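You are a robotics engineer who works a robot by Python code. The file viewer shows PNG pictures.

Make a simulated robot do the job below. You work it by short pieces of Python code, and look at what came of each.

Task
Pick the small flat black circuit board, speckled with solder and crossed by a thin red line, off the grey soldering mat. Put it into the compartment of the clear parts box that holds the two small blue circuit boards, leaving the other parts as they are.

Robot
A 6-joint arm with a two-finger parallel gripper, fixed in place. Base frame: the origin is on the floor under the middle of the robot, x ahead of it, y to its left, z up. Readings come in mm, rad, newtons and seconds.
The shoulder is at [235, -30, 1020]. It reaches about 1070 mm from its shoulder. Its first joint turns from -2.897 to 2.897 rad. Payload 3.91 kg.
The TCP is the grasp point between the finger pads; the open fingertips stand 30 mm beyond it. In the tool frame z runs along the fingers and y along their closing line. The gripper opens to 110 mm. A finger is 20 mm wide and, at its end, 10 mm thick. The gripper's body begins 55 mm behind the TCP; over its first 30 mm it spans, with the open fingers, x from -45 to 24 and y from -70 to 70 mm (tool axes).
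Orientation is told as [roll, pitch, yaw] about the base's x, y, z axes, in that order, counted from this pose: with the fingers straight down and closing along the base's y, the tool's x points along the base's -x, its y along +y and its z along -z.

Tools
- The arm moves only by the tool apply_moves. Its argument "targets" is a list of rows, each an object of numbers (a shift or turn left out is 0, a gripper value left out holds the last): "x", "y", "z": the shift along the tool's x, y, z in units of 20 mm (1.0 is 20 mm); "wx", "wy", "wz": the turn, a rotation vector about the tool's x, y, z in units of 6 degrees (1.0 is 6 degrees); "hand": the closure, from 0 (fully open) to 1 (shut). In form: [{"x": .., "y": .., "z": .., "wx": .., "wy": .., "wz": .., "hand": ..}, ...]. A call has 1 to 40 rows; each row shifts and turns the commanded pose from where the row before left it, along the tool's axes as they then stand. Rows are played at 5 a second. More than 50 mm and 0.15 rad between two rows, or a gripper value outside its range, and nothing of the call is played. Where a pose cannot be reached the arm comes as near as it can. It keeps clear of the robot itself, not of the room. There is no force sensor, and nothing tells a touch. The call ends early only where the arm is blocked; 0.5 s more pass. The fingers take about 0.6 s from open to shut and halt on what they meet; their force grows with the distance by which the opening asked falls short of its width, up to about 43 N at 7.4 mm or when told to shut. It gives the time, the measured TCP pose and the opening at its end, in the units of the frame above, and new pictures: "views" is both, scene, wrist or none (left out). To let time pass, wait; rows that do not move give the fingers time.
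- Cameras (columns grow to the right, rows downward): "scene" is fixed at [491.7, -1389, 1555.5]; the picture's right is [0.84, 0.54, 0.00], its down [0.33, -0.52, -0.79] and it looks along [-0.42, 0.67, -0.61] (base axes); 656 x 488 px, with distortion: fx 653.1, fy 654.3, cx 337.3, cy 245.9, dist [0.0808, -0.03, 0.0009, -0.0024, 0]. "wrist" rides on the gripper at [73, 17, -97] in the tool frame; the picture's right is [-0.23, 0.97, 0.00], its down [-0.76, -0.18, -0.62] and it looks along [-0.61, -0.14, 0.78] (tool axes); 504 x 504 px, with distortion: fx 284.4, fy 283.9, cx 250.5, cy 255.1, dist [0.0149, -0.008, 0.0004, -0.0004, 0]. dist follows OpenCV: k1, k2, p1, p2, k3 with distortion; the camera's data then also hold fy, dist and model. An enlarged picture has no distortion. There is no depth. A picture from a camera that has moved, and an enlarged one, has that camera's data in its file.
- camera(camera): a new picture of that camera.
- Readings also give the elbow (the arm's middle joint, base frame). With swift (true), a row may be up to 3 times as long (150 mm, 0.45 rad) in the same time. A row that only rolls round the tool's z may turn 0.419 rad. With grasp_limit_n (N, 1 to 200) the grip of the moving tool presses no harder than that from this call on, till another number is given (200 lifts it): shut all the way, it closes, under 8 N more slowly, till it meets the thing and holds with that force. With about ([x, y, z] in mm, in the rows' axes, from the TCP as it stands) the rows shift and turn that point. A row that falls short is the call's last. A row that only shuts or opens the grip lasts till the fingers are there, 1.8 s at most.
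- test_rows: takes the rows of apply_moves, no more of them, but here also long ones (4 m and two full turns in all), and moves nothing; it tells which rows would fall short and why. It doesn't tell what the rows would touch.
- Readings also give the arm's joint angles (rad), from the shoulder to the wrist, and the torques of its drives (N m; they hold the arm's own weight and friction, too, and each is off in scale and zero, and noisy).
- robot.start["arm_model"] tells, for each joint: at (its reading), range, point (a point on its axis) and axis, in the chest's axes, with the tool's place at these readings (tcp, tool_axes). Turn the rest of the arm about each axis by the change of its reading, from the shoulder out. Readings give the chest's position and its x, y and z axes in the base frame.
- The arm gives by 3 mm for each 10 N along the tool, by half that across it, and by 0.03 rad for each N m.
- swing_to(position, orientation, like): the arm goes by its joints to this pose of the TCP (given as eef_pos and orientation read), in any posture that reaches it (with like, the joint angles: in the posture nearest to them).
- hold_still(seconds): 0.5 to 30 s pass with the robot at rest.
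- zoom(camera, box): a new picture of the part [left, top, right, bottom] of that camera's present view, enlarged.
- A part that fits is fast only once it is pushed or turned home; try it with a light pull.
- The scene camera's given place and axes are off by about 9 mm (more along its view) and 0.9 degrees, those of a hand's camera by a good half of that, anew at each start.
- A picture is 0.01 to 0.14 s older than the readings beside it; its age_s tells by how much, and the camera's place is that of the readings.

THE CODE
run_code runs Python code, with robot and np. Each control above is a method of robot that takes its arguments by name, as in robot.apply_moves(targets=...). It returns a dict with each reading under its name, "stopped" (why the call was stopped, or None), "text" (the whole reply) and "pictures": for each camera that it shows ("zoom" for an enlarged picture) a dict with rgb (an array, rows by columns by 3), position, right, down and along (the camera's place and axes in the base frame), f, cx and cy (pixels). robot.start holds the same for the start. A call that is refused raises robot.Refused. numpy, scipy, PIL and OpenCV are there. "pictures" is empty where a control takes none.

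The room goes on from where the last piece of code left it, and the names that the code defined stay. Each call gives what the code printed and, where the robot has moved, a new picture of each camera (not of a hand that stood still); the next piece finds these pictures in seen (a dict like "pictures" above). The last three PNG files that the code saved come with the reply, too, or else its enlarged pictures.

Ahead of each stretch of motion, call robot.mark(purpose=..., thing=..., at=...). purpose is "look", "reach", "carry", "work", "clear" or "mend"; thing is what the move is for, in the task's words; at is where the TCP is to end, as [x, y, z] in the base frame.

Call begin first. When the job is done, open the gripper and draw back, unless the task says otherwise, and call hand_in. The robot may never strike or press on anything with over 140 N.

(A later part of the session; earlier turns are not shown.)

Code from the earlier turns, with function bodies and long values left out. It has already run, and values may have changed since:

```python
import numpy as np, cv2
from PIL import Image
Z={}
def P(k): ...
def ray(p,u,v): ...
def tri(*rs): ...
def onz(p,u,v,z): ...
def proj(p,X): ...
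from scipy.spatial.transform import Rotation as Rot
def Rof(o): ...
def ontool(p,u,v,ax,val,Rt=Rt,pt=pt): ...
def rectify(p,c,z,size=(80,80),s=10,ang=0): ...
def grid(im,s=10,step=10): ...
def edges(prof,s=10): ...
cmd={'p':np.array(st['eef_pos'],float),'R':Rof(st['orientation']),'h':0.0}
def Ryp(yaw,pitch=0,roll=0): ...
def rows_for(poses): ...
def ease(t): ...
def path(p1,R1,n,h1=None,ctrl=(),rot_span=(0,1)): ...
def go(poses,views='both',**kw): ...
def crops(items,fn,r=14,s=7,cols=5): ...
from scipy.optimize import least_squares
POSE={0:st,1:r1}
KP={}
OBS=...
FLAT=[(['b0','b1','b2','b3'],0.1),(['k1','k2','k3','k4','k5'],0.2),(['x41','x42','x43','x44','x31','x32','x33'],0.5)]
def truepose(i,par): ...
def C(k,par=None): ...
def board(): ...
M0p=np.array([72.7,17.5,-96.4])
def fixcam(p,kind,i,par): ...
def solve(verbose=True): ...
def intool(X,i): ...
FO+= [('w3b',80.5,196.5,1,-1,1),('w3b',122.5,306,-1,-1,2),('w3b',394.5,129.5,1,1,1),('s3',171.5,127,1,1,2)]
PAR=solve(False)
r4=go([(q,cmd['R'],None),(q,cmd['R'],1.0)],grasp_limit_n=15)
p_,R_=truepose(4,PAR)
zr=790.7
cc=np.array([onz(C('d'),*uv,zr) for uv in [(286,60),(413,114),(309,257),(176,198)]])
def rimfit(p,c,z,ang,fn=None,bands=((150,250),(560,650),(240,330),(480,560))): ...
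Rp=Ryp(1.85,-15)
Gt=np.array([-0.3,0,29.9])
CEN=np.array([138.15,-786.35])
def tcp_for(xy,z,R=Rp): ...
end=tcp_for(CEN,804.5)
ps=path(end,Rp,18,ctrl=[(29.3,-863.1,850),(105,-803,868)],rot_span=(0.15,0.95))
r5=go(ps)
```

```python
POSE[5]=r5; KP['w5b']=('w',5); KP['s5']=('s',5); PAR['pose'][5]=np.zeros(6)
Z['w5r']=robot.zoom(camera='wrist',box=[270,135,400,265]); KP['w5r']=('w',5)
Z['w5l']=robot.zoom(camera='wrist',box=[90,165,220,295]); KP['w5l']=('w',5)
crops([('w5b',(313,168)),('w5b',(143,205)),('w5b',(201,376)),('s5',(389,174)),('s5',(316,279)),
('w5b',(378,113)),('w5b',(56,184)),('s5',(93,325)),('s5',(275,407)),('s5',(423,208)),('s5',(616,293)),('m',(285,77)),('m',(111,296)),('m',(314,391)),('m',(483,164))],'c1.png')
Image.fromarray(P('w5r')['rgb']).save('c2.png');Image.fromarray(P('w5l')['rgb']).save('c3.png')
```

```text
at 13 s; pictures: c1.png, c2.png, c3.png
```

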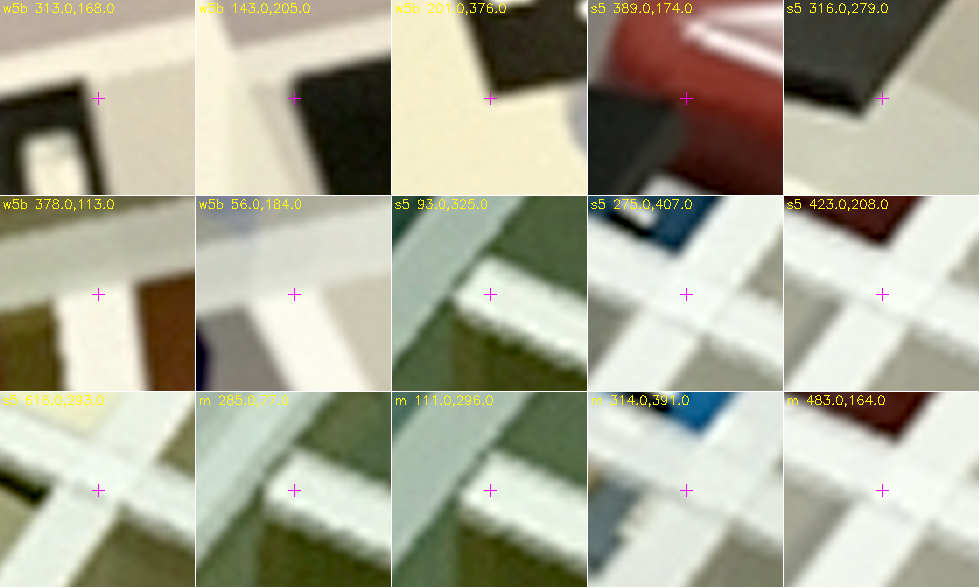

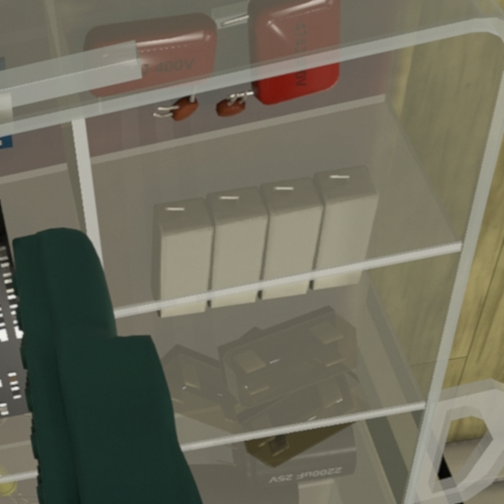

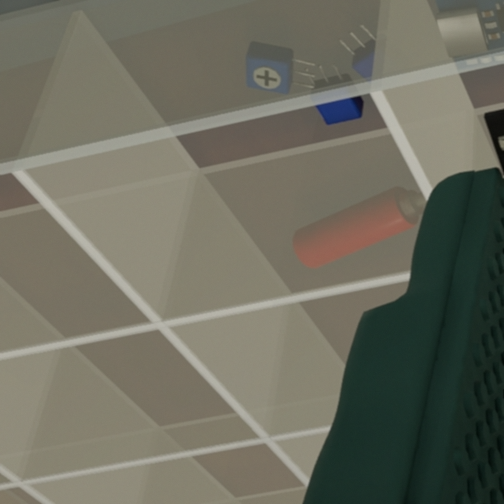

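```python
def conv(k1,u,v,k2):
    a,b=P(k1),P(k2); return np.array([(u-a['cx'])/a['f']*b['f']+b['cx'],(v-a['cy'])/a['f']*b['f']+b['cy']])
print('board corners at grasp, in w5b px', conv('w4b',325,89.5,'w5b'),conv('w4b',118,134.5,'w5b'),conv('w4b',190,346.5,'w5b'))
crops([('w5l',(163,325)),('w5l',(267,438)),('w5r',(461,246)),('s5',(560,26)),('w5l',(267,77)),('d',(174,385)),('d',(195,406)),('d',(331,481)),('w5r',(424,406)),('d',(641,42)),
('w4b',(325,89.5)),('w4b',(118,134.5)),('w4b',(190,346.5)),('b',(199,241)),('b',(263,272))],'c1.png')
```

```text
board corners at grasp, in w5b px [311.28 166.98] [143.   203.57] [201.53 375.91]
at 13 s; pictures: c1.png
```

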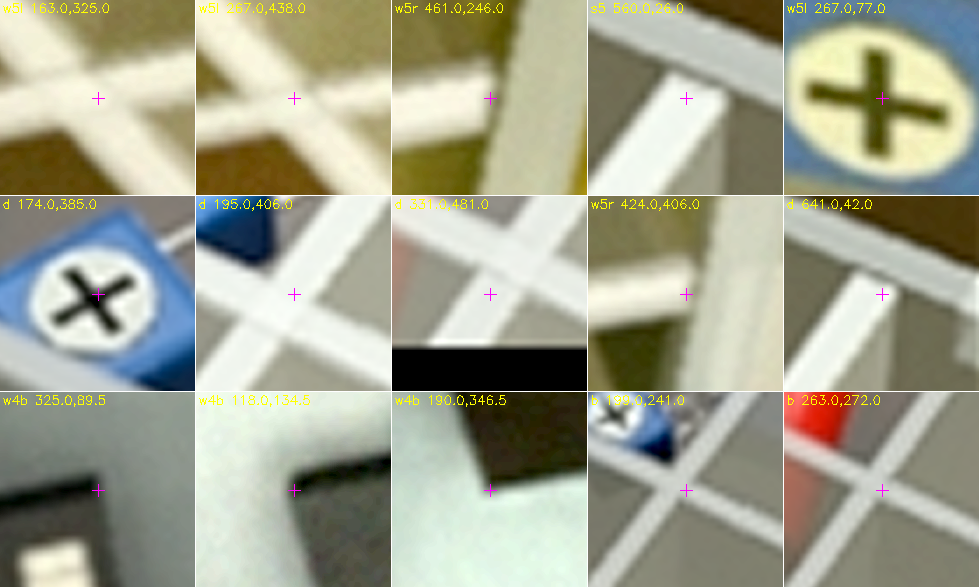

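```python
OBS['x31']=[('d',191.9,408.2,.7),('w1x',335,353,1.5),('w5l',159.5,323.8,.7)]
OBS['x32']=[('d',335.5,476,.7),('w1x',285,411,1.5),('w5l',265.5,438.8,.7)]
OBS['e1']=[('s5',561.7,23.6,.8),('w5r',461.2,246.3,.8)]
OBS['e2']=[('d',640.6,40.1,.8),('w5r',425,404.6,.8)]
OBS['trim']=[('d',173.3,385.9,.5),('w5l',266.2,78,.5)]
OBS['h2']=[('s5',313.3,278.5,1),('w5b',201.3,375.8,.7)]
FLAT[2]=(['x41','x42','x43','x44','x31','x32','x33','e1','e2'],0.3)
FO+=[('w5b',*conv('w4b',129.5,186.5,'w5b'),1,-1,3)]
del POSE[4]
PAR=solve(); POSE[4]=r4; PAR['pose'][4]=PAR['pose'][3].copy()
print('h2 in tool',intool(PAR['X']['h2'],5))
HB=np.array([intool(PAR['X'][f'b{i}'],3) for i in range(4)]); print(HB)
zr=np.mean([PAR['X'][n][2] for n in ['x31','x32','e1','e2']]); print('rim',zr)
rimfit(C('m'),CEN,zr,1.85)
rimfit(C('s5'),CEN,zr,1.85,'r1.png',bands=((300,400),(560,650),(240,330),(480,560)))
rimfit(C('w5b'),CEN,zr,1.85,'r2.png',bands=((20,100),(700,780),(240,330),(330,400)))
```

```text
finger w0L 1 -1 [-0.84 -0.1 ]
finger w0L -1 -1 [-1.14  0.36]
finger w0R 1 1 [-1.16 -0.29]
finger w1f 1 -1 [ 0.32 -0.15]
finger w1f -1 -1 [0.08 0.44]
finger w1f 1 1 [-0.67 -0.51]
finger s0 1 1 [ 0.72 -0.15]
finger s0 -1 1 [-0.75 -0.2 ]
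finger s0 -1 -1 [-1.34  0.25]
finger w2b 1 -1 [-0.26 -0.79]
finger w2b -1 -1 [0.3  0.09]
finger w2b 1 1 [0.64 0.27]
finger s2 1 1 [ 0.66 -0.33]
finger w3b 1 -1 [ 0.39 -0.27]
finger w3b -1 -1 [0.6  1.52]
finger w3b 1 1 [0.2  0.53]
finger s3 1 1 [ 1.85 -0.63]
finger w5b 1 -1 [ 2.36 -0.92]
cost 21.385433330515173 145
scene [ 0.32 -3.59  3.05] [-0.18 -0.3   0.2 ] wrist [ 5.81  1.39 -6.66] [ 0.03 -0.12  0.06] f [-0.35  0.77  0.04]
pose 0 [-0.08  0.63 -0.31] [-0.03  0.02  0.03]
pose 1 [ 0.51  0.32 -0.14] [ 0.05 -0.01 -0.04]
pose 2 [ 0.08 -0.32  0.56] [-0.04  0.02  0.  ]
pose 3 [-0.06 -0.02 -0.51] [-0.04  0.02 -0.05]
pose 5 [0.22 0.21 0.38] [0.02 0.06 0.07]
b0 [   8.44 -869.96  753.31] [0.28 0.27 0.5 ]
b1 [  28.43 -840.01  753.33] [0.29 0.28 0.5 ]
b2 [  51.56 -855.52  753.33] [0.3  0.27 0.5 ]
b3 [  31.54 -885.47  753.26] [0.28 0.27 0.49]
k1 [-109.04 -709.7   752.57] [0.47 0.54 0.67]
k2 [ -97.61 -716.06  752.51] [0.48 0.55 0.68]
k3 [ -82.32 -715.37  752.53] [0.45 0.55 0.67]
k4 [ -73.58 -713.9   752.52] [0.44 0.55 0.68]
k5 [ -60.88 -710.33  752.54] [0.43 0.56 0.68]
tc [-317.68 -699.27  748.95] [0.72 0.89 1.33]
sol [-184.07 -905.07  752.71] [0.68 0.69 0.92]
x41 [ 162.53 -923.93  791.22] [0.62 0.46 0.57]
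x42 [ 201.18 -922.79  791.22] [0.65 0.48 0.57]
x43 [ 239.6  -921.9   791.32] [0.7  0.52 0.57]
x44 [ 278.38 -921.06  791.22] [0.74 0.56 0.58]
x31 [ 160.19 -868.99  791.2 ] [0.4  0.35 0.51]
x32 [ 199.17 -867.87  791.29] [0.45 0.38 0.54]
x33 [ 239.14 -867.15  791.3 ] [0.7  0.54 0.58]
dot [ -28.79 -789.01  766.46] [0.3  0.43 0.64]
mk [ -56.1  -761.3   752.56] [0.37 0.55 0.74]
mk2 [ -58.81 -760.58  752.4 ] [0.38 0.56 0.74]
e1 [ 155.03 -705.17  791.44] [0.38 0.43 0.52]
e2 [ 193.95 -703.83  791.36] [0.44 0.46 0.55]
trim [ 138.73 -843.98  759.31] [0.37 0.32 0.52]
h2 [ 156.5  -798.73  808.9 ] [0.39 0.34 0.5 ]
h2 in tool [-18.67 -13.98  29.71]
[[ 17.75  13.87  29.38]
 [-18.26  13.87  29.38]
 [-18.21 -13.97  29.35]
 [ 17.81 -13.96  29.41]]
rim 791.3242335245699
x [(-22.0, 9.9), (-20.4, 2.3), (-19.9, 3.1), (-19.0, -4.0), (-18.4, -10.5), (15.4, -4.9), (18.8, 23.8), (20.6, -18.0)]
x [(-20.3, 9.4), (-18.4, -10.7), (15.4, 5.6), (16.2, -13.3), (17.3, 7.5), (18.3, -9.6), (18.8, 37.7), (20.6, -17.2)]
y [(27.6, 11.3), (25.9, -11.3), (-27.5, 11.3), (-29.2, -12.1)]
y [(27.6, 27.7), (25.9, -11.2), (-25.5, -8.7), (-26.2, 8.4), (-27.6, 11.9), (-29.2, -11.6)]
x [(18.7, 20.3), (20.4, -17.7)]
x [(-20.5, 12.9), (-18.5, -10.8), (15.3, 4.8), (16.1, -11.2), (17.1, 5.1), (18.1, -6.2), (18.6, 39.8), (20.4, -17.6)]
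y [(24.5, 3.1), (-27.4, 12.4), (-29.2, -12.1)]
y [(27.7, 20.3), (25.9, -7.3), (24.9, 3.0), (-25.4, -7.1), (-26.1, 7.1), (-27.4, 17.3), (-29.2, -12.3)]
x [(-22.4, -9.2), (-20.9, 3.6), (-20.2, 9.8), (-18.3, -13.7), (18.7, 6.9), (20.5, -7.0), (22.5, -2.5)]
x [(-20.9, 3.9), (-20.2, 9.7), (-18.9, 2.3), (-18.2, -19.4)]
y [(27.5, 17.7), (25.7, -21.4), (24.4, 2.2), (-27.5, 8.8), (-29.2, -15.6)]
y [(27.5, 16.2), (25.7, -20.8), (24.7, 3.6), (-27.5, 8.2), (-29.2, -14.2)]
at 13 s; pictures: r1.png, r2.png
```

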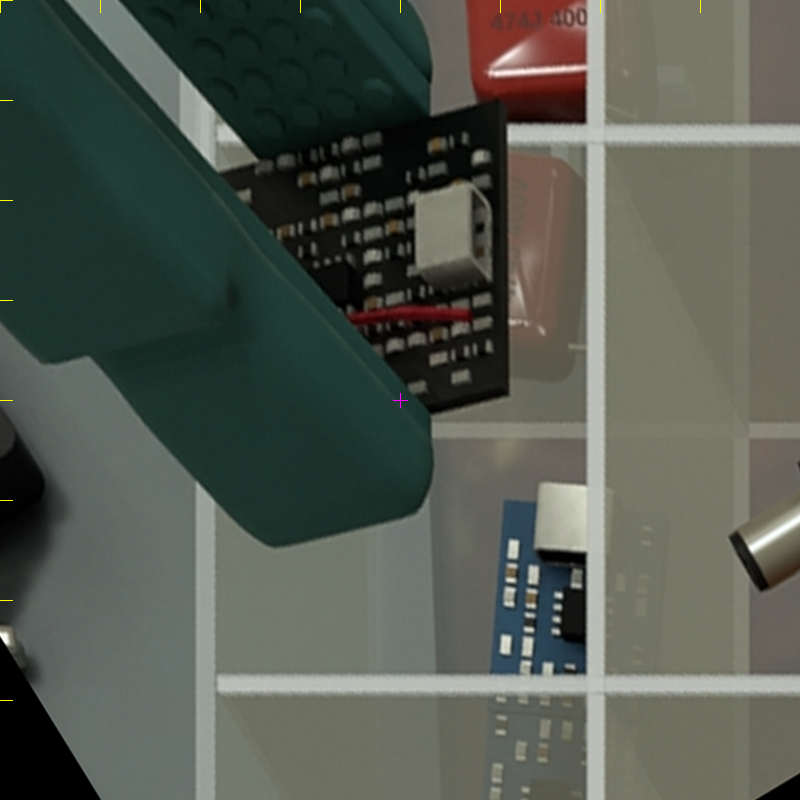

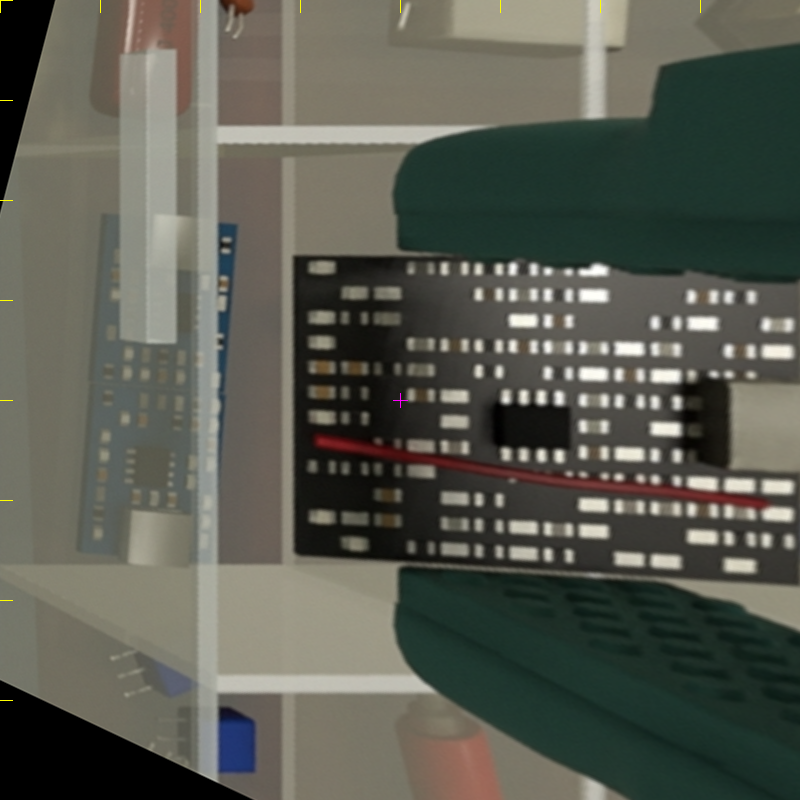

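```python
ang=1.85; ca,sa=np.cos(np.radians(ang)),np.sin(np.radians(ang)); RB=np.array([[ca,-sa,0],[sa,ca,0],[0,0,1]])
CB=np.array([*CEN,zr])+RB@[0.22,-0.85,0]; print('compartment centre',CB)
def report(p_,R_,w=27.2):
    f=lambda t:RB.T@(p_+R_@np.array(t,float)-CB)
    for n,t in [('low+y',HB[0]),('low-y',HB[3]),('high+y',HB[1]+[0,0,1.1]),('high-y',HB[2]+[0,0,1.1]),('centre',Gt)]: print(n,f(t))
    o=w/2+10.9
    for n,t in [('fing+y tip',[0,o,27]),('fing-y tip',[0,-o,27]),('step+y',[10,o,3.5]),('step-y',[10,-o,3.5])]: print(n,f(t))
report(*truepose(5,PAR))
p_,R_=truepose(5,PAR); g=p_+R_@Gt
want=CB+RB@[0.3,0,2.0]
print('shift',want-g)
r6=go(path(cmd['p']+(want-g),Ryp(1.7,-15),5))
POSE[6]=r6
Z['w6b']=robot.zoom(camera='wrist',box=[170,130,330,290]);KP['w6b']=('w',6)
Z['s6']=robot.zoom(camera='scene',box=[325,325,400,381]);KP['s6']=('s',6)
```

```text
compartment centre [ 138.4  -787.19  791.32]
low+y [-17.61  15.61   8.36]
low-y [-17.56 -12.22   8.3 ]
high+y [17.43 15.74 16.74]
high-y [ 17.47 -12.1   16.74]
centre [-0.01  1.81 12.58]
fing+y tip [-1.15 26.3  15.31]
fing-y tip [ -0.96 -22.7   15.29]
step+y [-16.95  26.23  35.37]
step-y [-16.77 -22.77  35.35]
shift [  0.37  -1.79 -10.58]
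clock: 14.8
eef_pos: [130.4, -788.1, 823.7]
orientation: [0.0, -0.266, 0.029]
gripper_width: 27.2
joint angles: [1.777, 1.018, 0.0, 1.105, 0.29, 1.1, -1.946]
joint torques: [-1.09, -38.68, 3.42, -11.04, -0.21, -0.05, 0.14]
elbow: [154.1, -410.0, 1211.7]
joints allow a turn about the tool's z of: [4.887, -1.047]
chest position: [235.6, -0.9, 1019.9]
chest axes: [[1.0, 0.0, -0.0001], [0.0, 1.0, 0.0002], [0.0001, -0.0002, 1.0]]
err pos [-0.09  0.3   0.98] err rot deg [ 0.01 -0.24 -0.04]
at 15 s; pictures: scene, wrist, 051_zoom.png, 052_zoom.png
```

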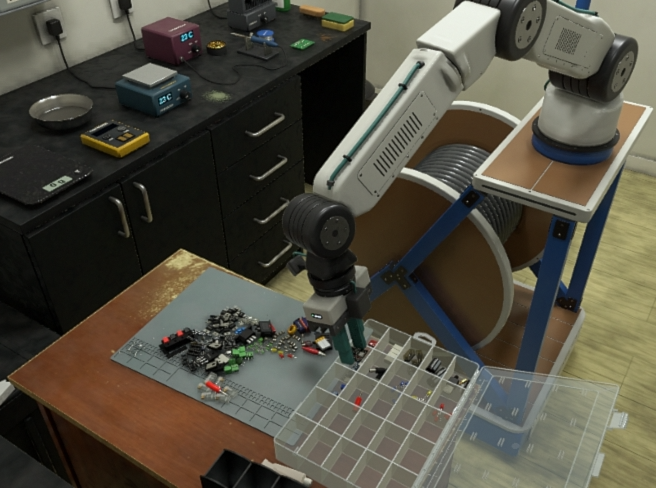

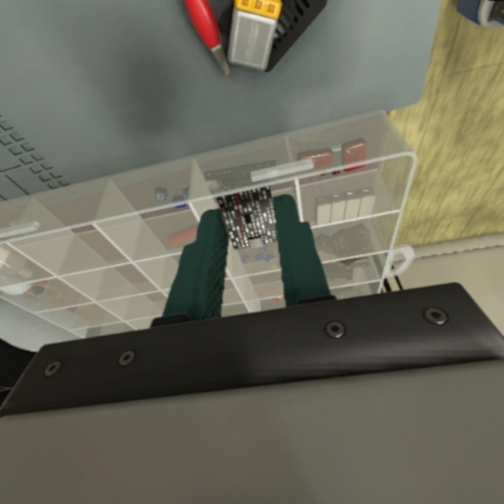

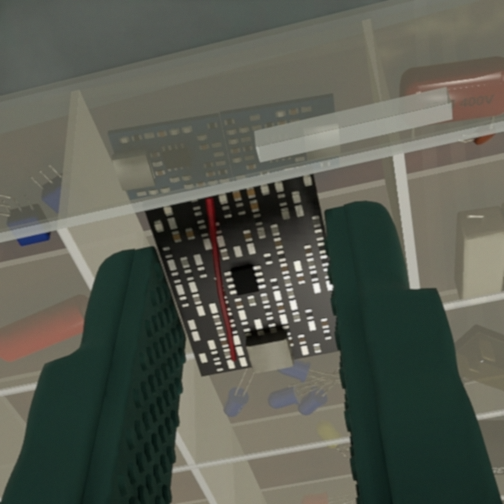

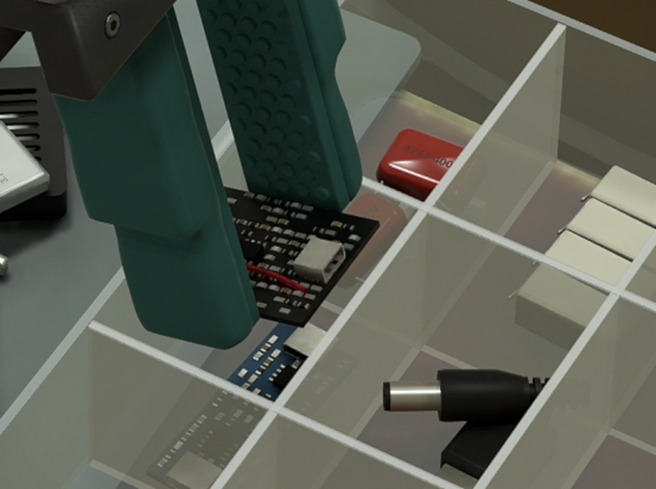

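```python
def peak(prof,x0,sign,s=10,w=1.2):
    d=sign*np.gradient(cv2.GaussianBlur(prof[None],(0,0),1.2)[0]); n=len(prof)
    i0=int(round(x0*s+n/2)); a,b=i0-int(w*s),i0+int(w*s); i=a+np.argmax(d[a:b]); y0,y1,y2=d[i-1:i+2]
    return (i+0.5*(y0-y2)/(y0-2*y1+y2)-n/2)/s
crops([('s5',(313.3,278.5)),('s5',(388.5,174.5)),('s6',(304,325)),('s6',(380,221)),('w6b',(201.3,375.8)),('w6b',(398,153)),('w6b',(62,228)),('w5b',(377.5,112.5)),('w5b',(54.5,185)),('w6b',(192,466))],'c1.png')
PAR['pose'][6]=PAR['pose'][5].copy()
rimfit(C('w5b'),CB,zr,1.85,None,bands=((20,100),(700,780),(240,330),(240,300)))
rimfit(C('w6b'),CB,zr,1.85,'r2.png',bands=((20,100),(700,780),(240,330),(240,300)))
report(*truepose(6,PAR))
for i,k in [(5,'s5'),(6,'s6')]:
    p_,R_=truepose(i,PAR); print([proj(C(k),p_+R_@HB[j]) for j in (2,1)])
```

```text
x [(-22.6, -10.8), (-21.1, 3.8), (-20.5, 9.6), (-18.5, -13.7), (18.5, 6.9), (20.3, -7.9)]
x [(-21.1, 3.5), (-20.4, 8.7), (-19.1, 2.6), (-18.4, -17.2)]
y [(28.3, 18.1), (26.5, -20.7), (25.3, 2.2), (-26.6, 8.9), (-28.4, -15.9)]
y [(28.3, 18.7), (26.5, -20.7), (-26.6, 9.0), (-28.4, -16.7)]
x [(-20.5, -9.0), (-18.1, 9.1), (-16.1, -11.7), (21.5, 4.6)]
x [(-18.7, 3.3), (-18.0, 9.0), (-15.9, -17.7)]
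y [(28.0, 17.0), (26.2, -20.9), (-27.8, 8.0), (-29.7, -14.8)]
y [(28.0, 17.5), (26.2, -20.9), (-27.8, 8.1), (-29.7, -15.6)]
low+y [-17.2   13.45  -0.24]
low-y [-17.32 -14.37  -0.3 ]
high+y [17.84 13.38  8.13]
high-y [ 17.72 -14.47   8.14]
centre [ 0.32 -0.45  3.98]
fing+y tip [-0.67 24.05  6.71]
fing-y tip [ -0.78 -24.95   6.69]
step+y [-16.48  24.07  26.77]
step-y [-16.58 -24.93  26.75]
[array([310.63, 276.41]), array([386.82, 175.57])]
[array([304.05, 319.11]), array([380.92, 218.19])]
at 15 s; pictures: c1.png, r2.png
```

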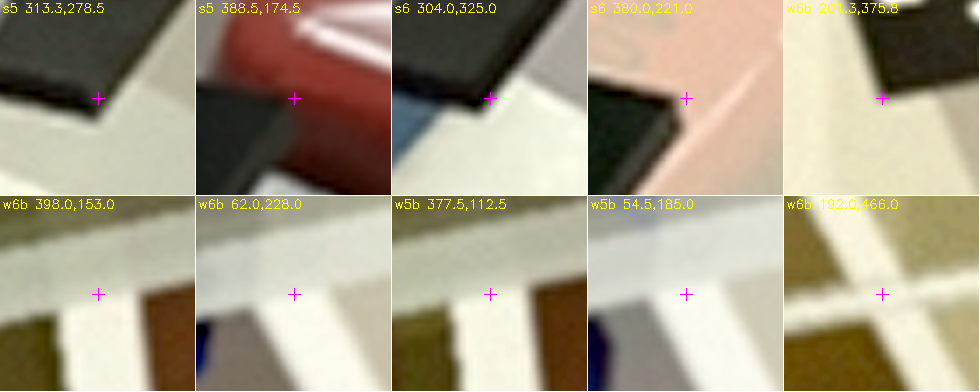

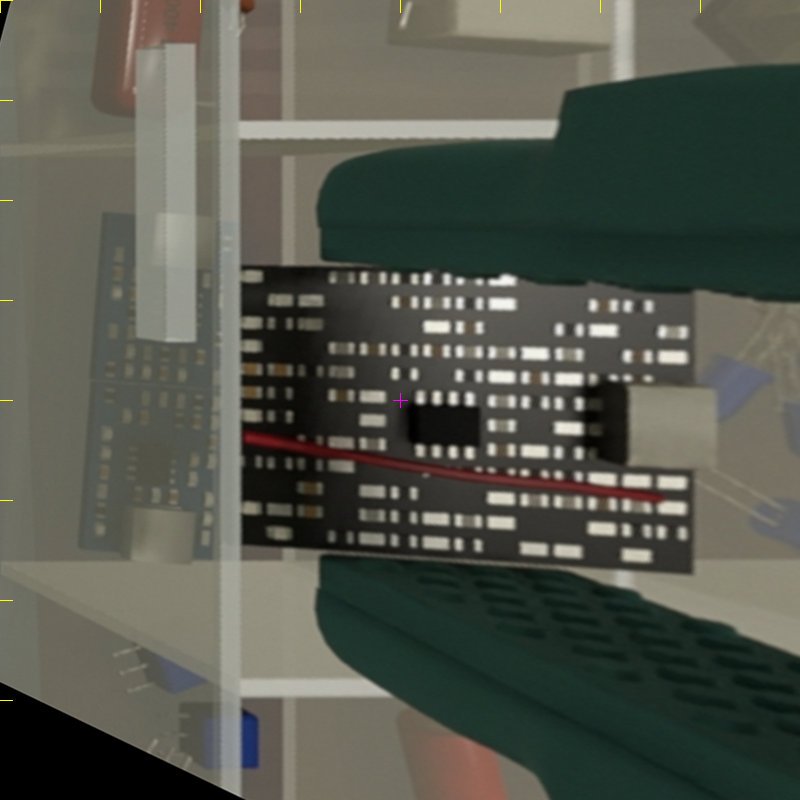

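```python
EA=onz(C('w5b'),377.3,112,zr+0.3); EB=onz(C('w5b'),53.3,184.3,zr+0.3); H2=intool(PAR['X']['h2'],5)
def fitpose(i,wobs,sobs):
    def res(d):
        PAR['pose'][i]=d; out=[]
        for k,X,uv in wobs: out+=list((proj(C(k),X)-uv)/0.5)
        p_,R_=truepose(i,PAR)
        for k,t,uv in sobs: out+=list((proj(C(k),p_+R_@t)-uv)/0.6)
        return np.r_[out,d[:3]/1.0,d[3:]/0.0015]
    s=least_squares(res,np.zeros(6),x_scale=[1,1,1,.002,.002,.002]); print(res(s.x),s.x[:3],np.degrees(s.x[3:]))
fitpose(6,[('w6b',EA,(398.3,153.2)),('w6b',EB,(60.3,228))],[('s6',H2,(302.7,324.3))])
report(*truepose(6,PAR))
print('true-cmd',truepose(6,PAR)[0]-cmd['p'])
for i in (5,6):
    w=POSE[i]['pictures']['wrist']; p_,R_=truepose(i,PAR); print(i,'tcp by camera reading',w['position']-R_@M0p,'fit',p_,'read',POSE[i]['eef_pos'])
```

```text
[-0.11 -0.02  0.41  0.04  0.39 -0.14 -0.73  0.62 -1.34  0.06  0.04 -0.1 ] [-0.73  0.62 -1.34] [ 0.01  0.   -0.01]
low+y [-18.09  13.89  -1.98]
low-y [-18.24 -13.93  -2.03]
high+y [16.94 13.78  6.43]
high-y [ 16.78 -14.07   6.44]
centre [-0.59 -0.03  2.26]
fing+y tip [-1.55 24.47  4.98]
fing-y tip [ -1.72 -24.53   4.98]
step+y [-17.38  24.52  25.03]
step-y [-17.55 -24.48  25.02]
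true-cmd [-0.82  0.92 -0.37]
5 tcp by camera reading [ 130.37 -786.11  832.59] fit [ 130.22 -785.69  832.68] read [130.0, -785.9, 832.3]
6 tcp by camera reading [ 130.55 -787.43  823.59] fit [ 129.67 -787.48  822.36] read [130.4, -788.1, 823.7]
at 15 s; pictures: none, as the robot has not moved
```

```python
p0=cmd['p'].copy(); tgt=p0+RB@[0.65,0,-21.0]
r7=go(path(tgt,Ryp(1.8,-15),9,ctrl=[p0+RB@[0.7,0,-3],p0+RB@[0.65,0,-12]]))
POSE[7]=r7
Z['w7b']=robot.zoom(camera='wrist',box=[170,150,330,310]);KP['w7b']=('w',7)
Z['s7']=robot.zoom(camera='scene',box=[325,325,400,381]);KP['s7']=('s',7)
```

```text
clock: 16.7
eef_pos: [131.9, -786.7, 801.5]
orientation: [0.0, -0.267, 0.029]
gripper_width: 27.2
joint angles: [1.775, 1.042, 0.0, 1.108, 0.293, 1.073, -1.955]
joint torques: [-1.13, -39.23, 3.03, -11.69, -0.14, -0.05, 0.23]
elbow: [154.5, -413.7, 1199.7]
joints allow a turn about the tool's z of: [4.887, -1.047]
chest position: [235.6, -0.9, 1019.9]
chest axes: [[1.0, 0.0, -0.0001], [0.0, 1.0, 0.0002], [0.0001, -0.0002, 1.0]]
err pos [ 0.76  1.68 -0.22] err rot deg [ 0.01 -0.3  -0.14]
at 17 s; pictures: scene, wrist, 055_zoom.png, 056_zoom.png
```

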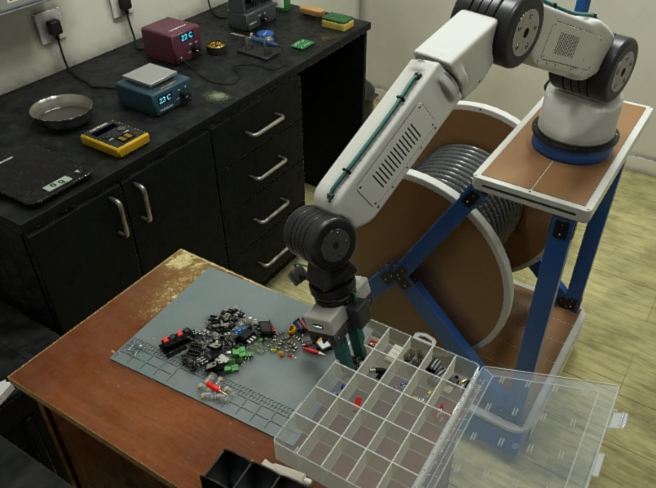

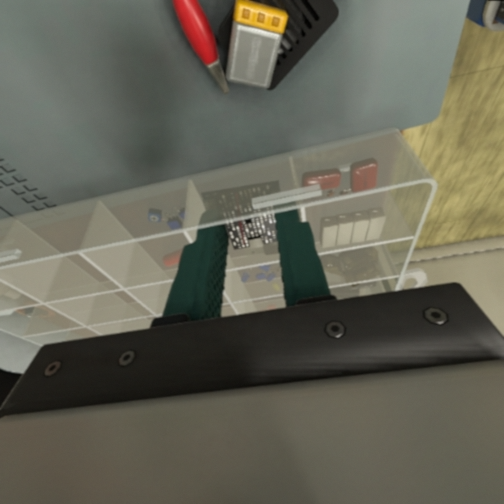

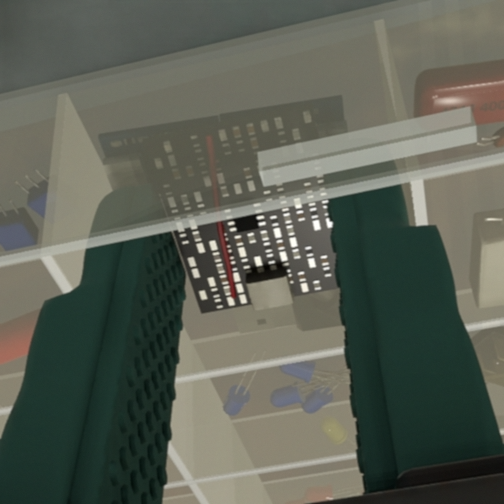

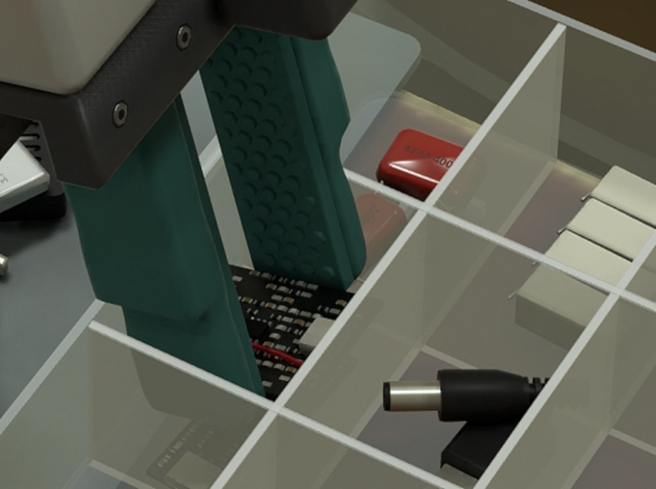

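```python
crops([('w7b',(418,181)),('w7b',(48,258)),('s6',(341,213)),('s7',(348,289)),('s6',(91,218)),('s7',(97,298)),('s6',(345,43)),('s7',(350,119)),('s6',(112,23)),('s7',(119,114))],'c1.png')
PAR['pose'][7]=np.zeros(6)
print(conv('w6b',201.3,375.8,'w7b'))
```

```text
[201.23 312.91]
at 17 s; pictures: c1.png
```

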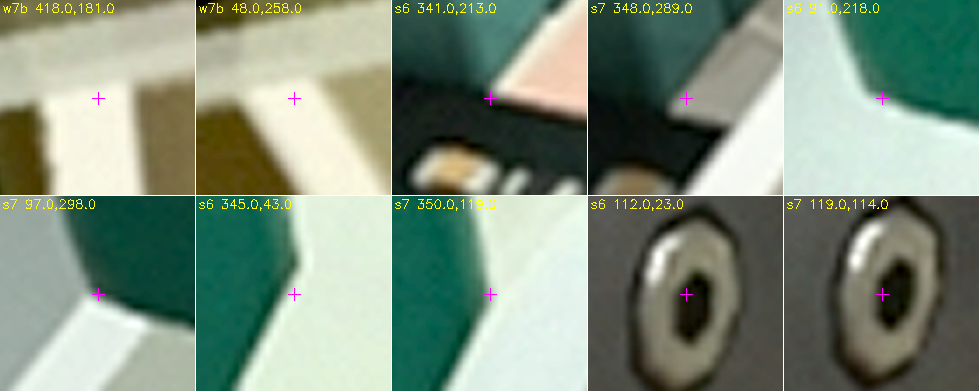

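```python
p_,R_=truepose(6,PAR)
F1=ontool(C('s6'),340.8,213,1,13.9,R_,p_); F2=ontool(C('s6'),88.7,217.5,1,-28,R_,p_); print(F1,F2)
fitpose(7,[('w7b',EA,(416.2,179.5)),('w7b',EB,(45.3,256.7))],[('s7',F1,(345,291)),('s7',F2,(95.7,298.2))])
report(*truepose(7,PAR)); print('true-cmd',truepose(7,PAR)[0]-cmd['p'])
```

```text
[-10.55  13.9   29.33] [ 10.26 -28.     0.75]
[ 0.67  0.15 -1.17 -0.44 -0.63  0.22 -0.24 -0.16 -1.09 -0.24  0.4   0.43
 -0.1  -0.32] [-1.09 -0.24  0.4 ] [ 0.04 -0.01 -0.03]
low+y [-16.88  14.42 -22.45]
low-y [-17.04 -13.41 -22.51]
high+y [ 18.14  14.29 -13.99]
high-y [ 17.97 -13.56 -14.  ]
centre [  0.61   0.48 -18.19]
fing+y tip [ -0.35  24.99 -15.45]
fing-y tip [ -0.53 -24.01 -15.49]
step+y [-16.2   25.03   4.57]
step-y [-16.38 -23.97   4.54]
true-cmd [-0.33  1.44  0.17]
at 17 s; pictures: none, as the robot has not moved
```

```python
r8=go(path(cmd['p']+RB@[-0.45,-0.5,-2.8],cmd['R'],3))
POSE[8]=r8
Z['w8b']=robot.zoom(camera='wrist',box=[170,150,330,310]);KP['w8b']=('w',8)
Z['s8']=robot.zoom(camera='scene',box=[325,325,400,381]);KP['s8']=('s',8)
def track(k1,uv,k2,r=9,w=25):
    a=cv2.cvtColor(np.ascontiguousarray(P(k1)['rgb']),cv2.COLOR_RGB2GRAY).astype('f4');b=cv2.cvtColor(np.ascontiguousarray(P(k2)['rgb']),cv2.COLOR_RGB2GRAY).astype('f4')
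    t=cv2.getRectSubPix(a,(2*r+1,2*r+1),tuple(map(float,uv))); s=cv2.getRectSubPix(b,(2*(r+w)+1,2*(r+w)+1),tuple(map(float,uv)))
    m=cv2.matchTemplate(s,t,cv2.TM_CCOEFF_NORMED); j,i=np.unravel_index(m.argmax(),m.shape)
    sub=lambda y0,y1,y2:0.5*(y0-y2)/(y0-2*y1+y2)
    return np.array(uv)+[i-w+sub(*m[j,i-1:i+2]),j-w+sub(*m[j-1:j+2,i])],m.max()
a=track('w7b',(416.2,179.5),'w8b');b=track('w7b',(45.3,256.7),'w8b');c=track('s7',(120.8,114),'s8');print(a,b,c)
p_,R_=truepose(7,PAR); F3=ontool(C('s7'),120.8,114,0,-22,R_,p_); print(F3)
fitpose(8,[('w8b',EA,a[0]),('w8b',EB,b[0])],[('s8',F3,c[0])])
report(*truepose(8,PAR))
```

```text
clock: 17.5
eef_pos: [129.9, -788.2, 800.3]
orientation: [0.0, -0.266, 0.029]
gripper_width: 27.2
joint angles: [1.775, 1.049, 0.0, 1.101, 0.293, 1.072, -1.955]
joint torques: [-1.07, -39.02, 3.07, -11.09, -0.03, -0.21, 0.15]
elbow: [154.2, -414.4, 1199.6]
joints allow a turn about the tool's z of: [4.887, -1.047]
chest position: [235.5, -0.9, 1019.9]
chest axes: [[1.0, 0.0, 0.0], [0.0, 1.0, 0.0002], [0.0, -0.0002, 1.0]]
err pos [-0.81  0.7   1.38] err rot deg [ 0.01 -0.24 -0.14]
(array([425.76, 193.83]), np.float32(0.9441181)) (array([ 51.41, 270.08]), np.float32(0.97845775)) (array([114.11, 125.92]), np.float32(0.9273748))
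[-22.   -44.29 -61.8 ]
[ 0.69 -0.22 -0.26  0.41  0.34 -0.67  0.18  0.36 -0.67  0.76  0.08 -0.02] [ 0.18  0.36 -0.67] [ 0.07  0.01 -0.  ]
low+y [-17.69  13.55 -24.69]
low-y [-17.84 -14.27 -24.77]
high+y [ 17.34  13.43 -16.28]
high-y [ 17.18 -14.41 -16.3 ]
centre [ -0.19  -0.38 -20.46]
fing+y tip [ -1.16  24.12 -17.72]
fing-y tip [ -1.32 -24.87 -17.77]
step+y [-16.99  24.15   2.33]
step-y [-17.15 -24.85   2.27]
at 18 s; pictures: scene, wrist, 059_zoom.png, 060_zoom.png
```

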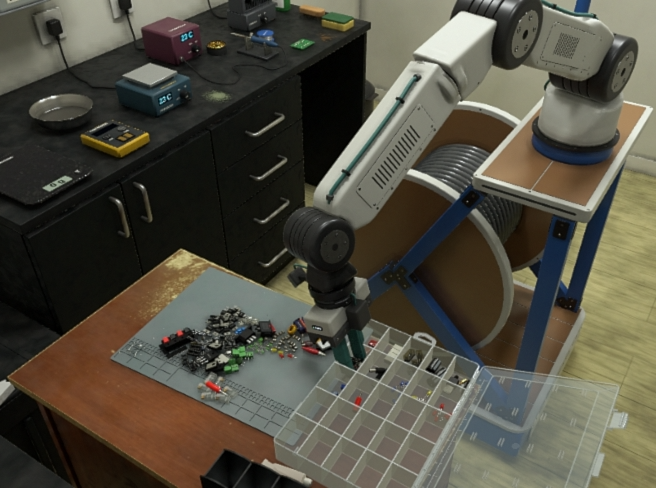

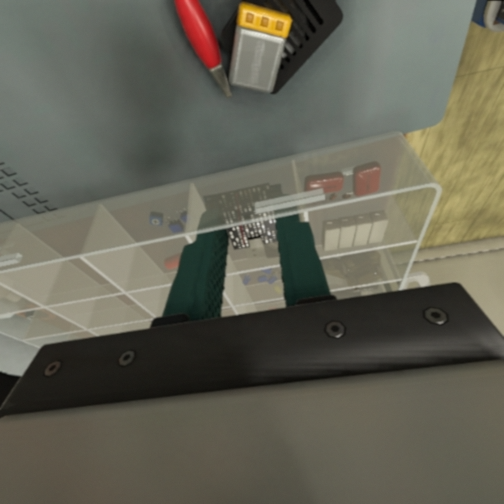

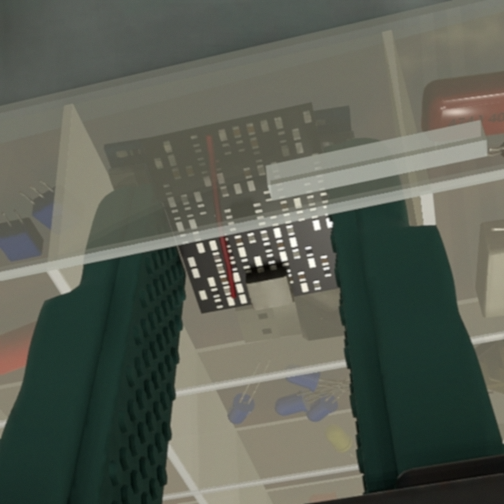

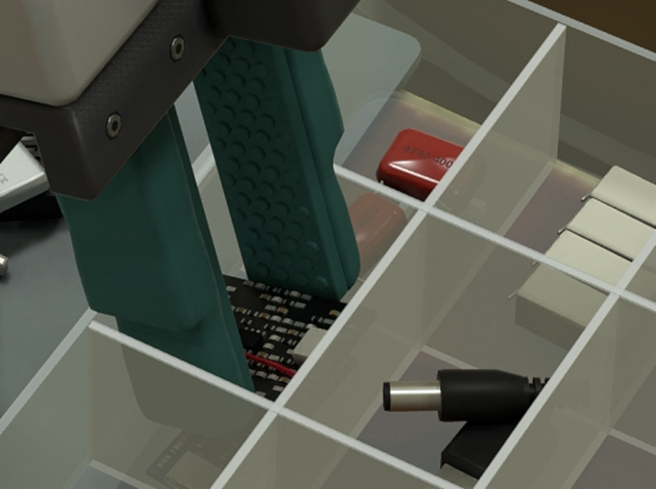

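```python
robot.mark(purpose='clear',thing='small flat black circuit board',at=[115,-789,900])
r9=go([(cmd['p'],cmd['R'],1-30.4/110)])
POSE[9]=r9
Z['w9b']=robot.zoom(camera='wrist',box=[170,150,330,310]);KP['w9b']=('w',9)
Z['s9']=robot.zoom(camera='scene',box=[325,335,400,391]);KP['s9']=('s',9)
```

```text
clock: 18.1
eef_pos: [130.2, -788.3, 799.9]
orientation: [0.0, -0.266, 0.029]
gripper_width: 30.4
joint angles: [1.775, 1.049, 0.0, 1.101, 0.293, 1.072, -1.955]
joint torques: [-0.48, -38.87, 2.68, -10.64, -0.13, -0.12, 0.22]
elbow: [153.0, -414.3, 1198.4]
joints allow a turn about the tool's z of: [4.887, -1.047]
chest position: [235.6, -0.9, 1019.9]
chest axes: [[1.0, 0.0, -0.0001], [0.0, 1.0, 0.0002], [0.0001, -0.0002, 1.0]]
err pos [-0.51  0.6   0.98] err rot deg [ 0.01 -0.24 -0.14]
at 18 s; pictures: scene, wrist, 063_zoom.png, 064_zoom.png
```

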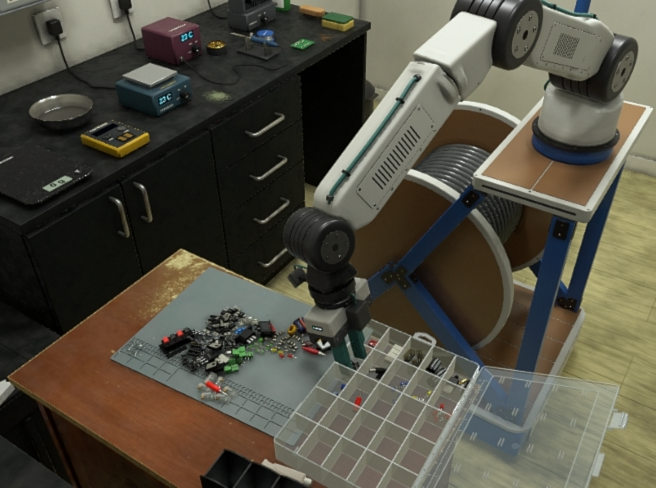

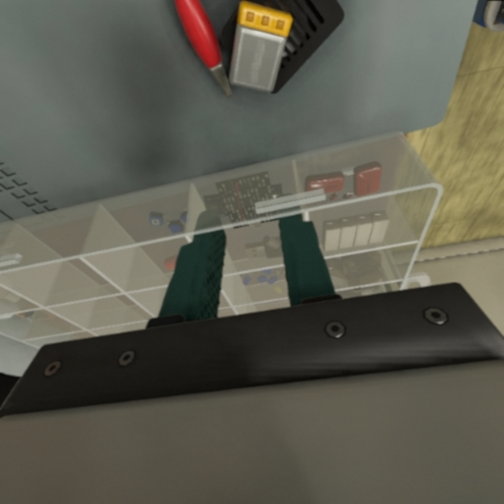

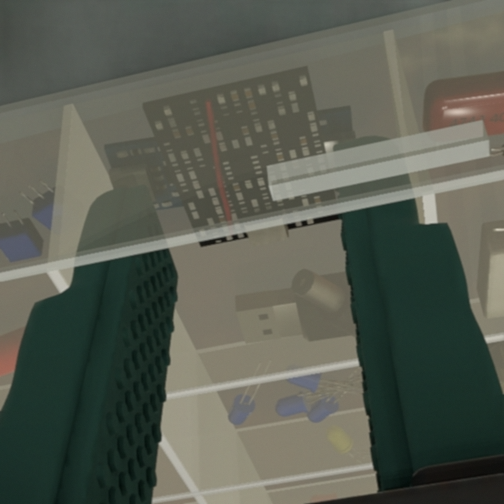

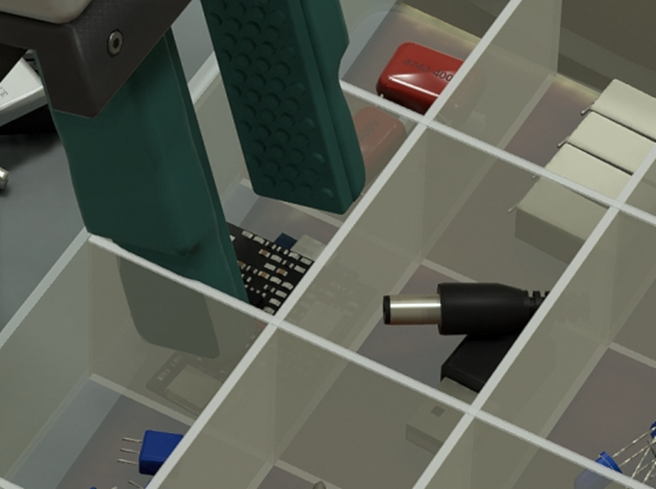

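```python
p0=cmd['p'].copy(); Rs=cmd['R'].copy(); h0=cmd['h']
zs=[1.5,5.5,12,21,33,48,64,80,94,105,112,115]
ps=[]
for z in zs:
    t=ease(np.clip((z-33)/(115-33),0,1))
    q=p0+RB@[-0.1*min(z,33)-6*t,0.8*min(z/5.5,1),z]
    ps.append((q,Rs@Rot.from_rotvec(Rot.from_matrix(Rs.T@Ryp(1.8,0)).as_rotvec()*t).as_matrix(),h0 if z<60 else h0*max(0,1-(z-48)/46)))
robot.mark(purpose='clear',thing='small flat black circuit board',at=[float(v) for v in ps[-1][0]])
r10=go(ps)
Z['wA']=robot.zoom(camera='wrist',box=[160,90,330,260])
Z['sA']=robot.zoom(camera='scene',box=[315,330,405,410])
Z['sB']=robot.zoom(camera='scene',box=[150,280,350,430])
```

```text
clock: 21.0
eef_pos: [121.6, -787.1, 915.2]
orientation: [-0.003, -0.006, 0.029]
gripper_width: 110.2
joint angles: [1.721, 0.878, 0.0, 1.126, 0.005, 1.138, -1.752]
joint torques: [-0.65, -38.1, 3.15, -12.49, -0.3, -0.26, 0.11]
elbow: [179.8, -384.6, 1263.1]
joints allow a turn about the tool's z of: [4.712, -1.222]
chest position: [235.6, -0.9, 1019.9]
chest axes: [[1.0, 0.0, -0.0001], [0.0, 1.0, 0.0002], [0.0001, -0.0002, 1.0]]
err pos [0.21 1.3  1.28] err rot deg [-0.16 -0.35 -0.14]
at 21 s; pictures: scene, wrist, 067_zoom.png, 068_zoom.png, 069_zoom.png
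```

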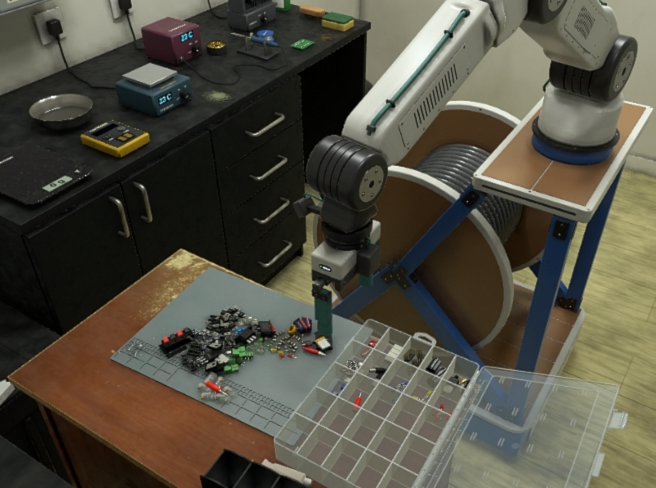

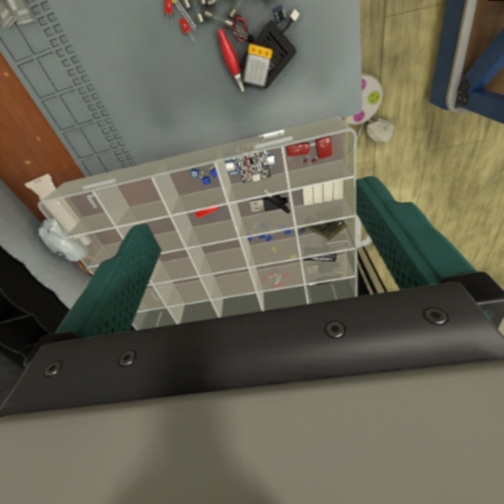

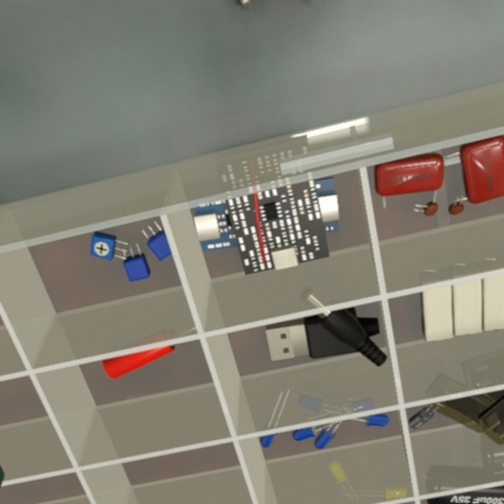

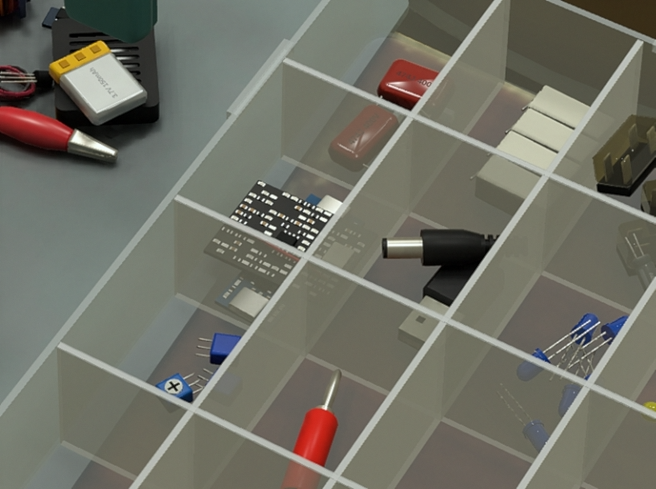

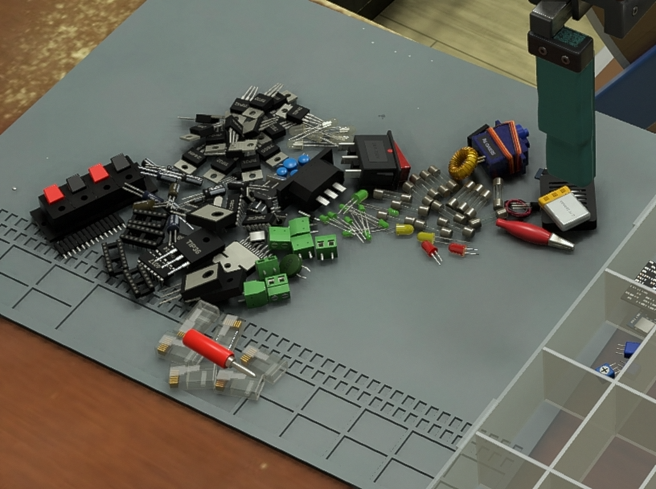

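Request:
hand_in()

```text
Handed in.
```

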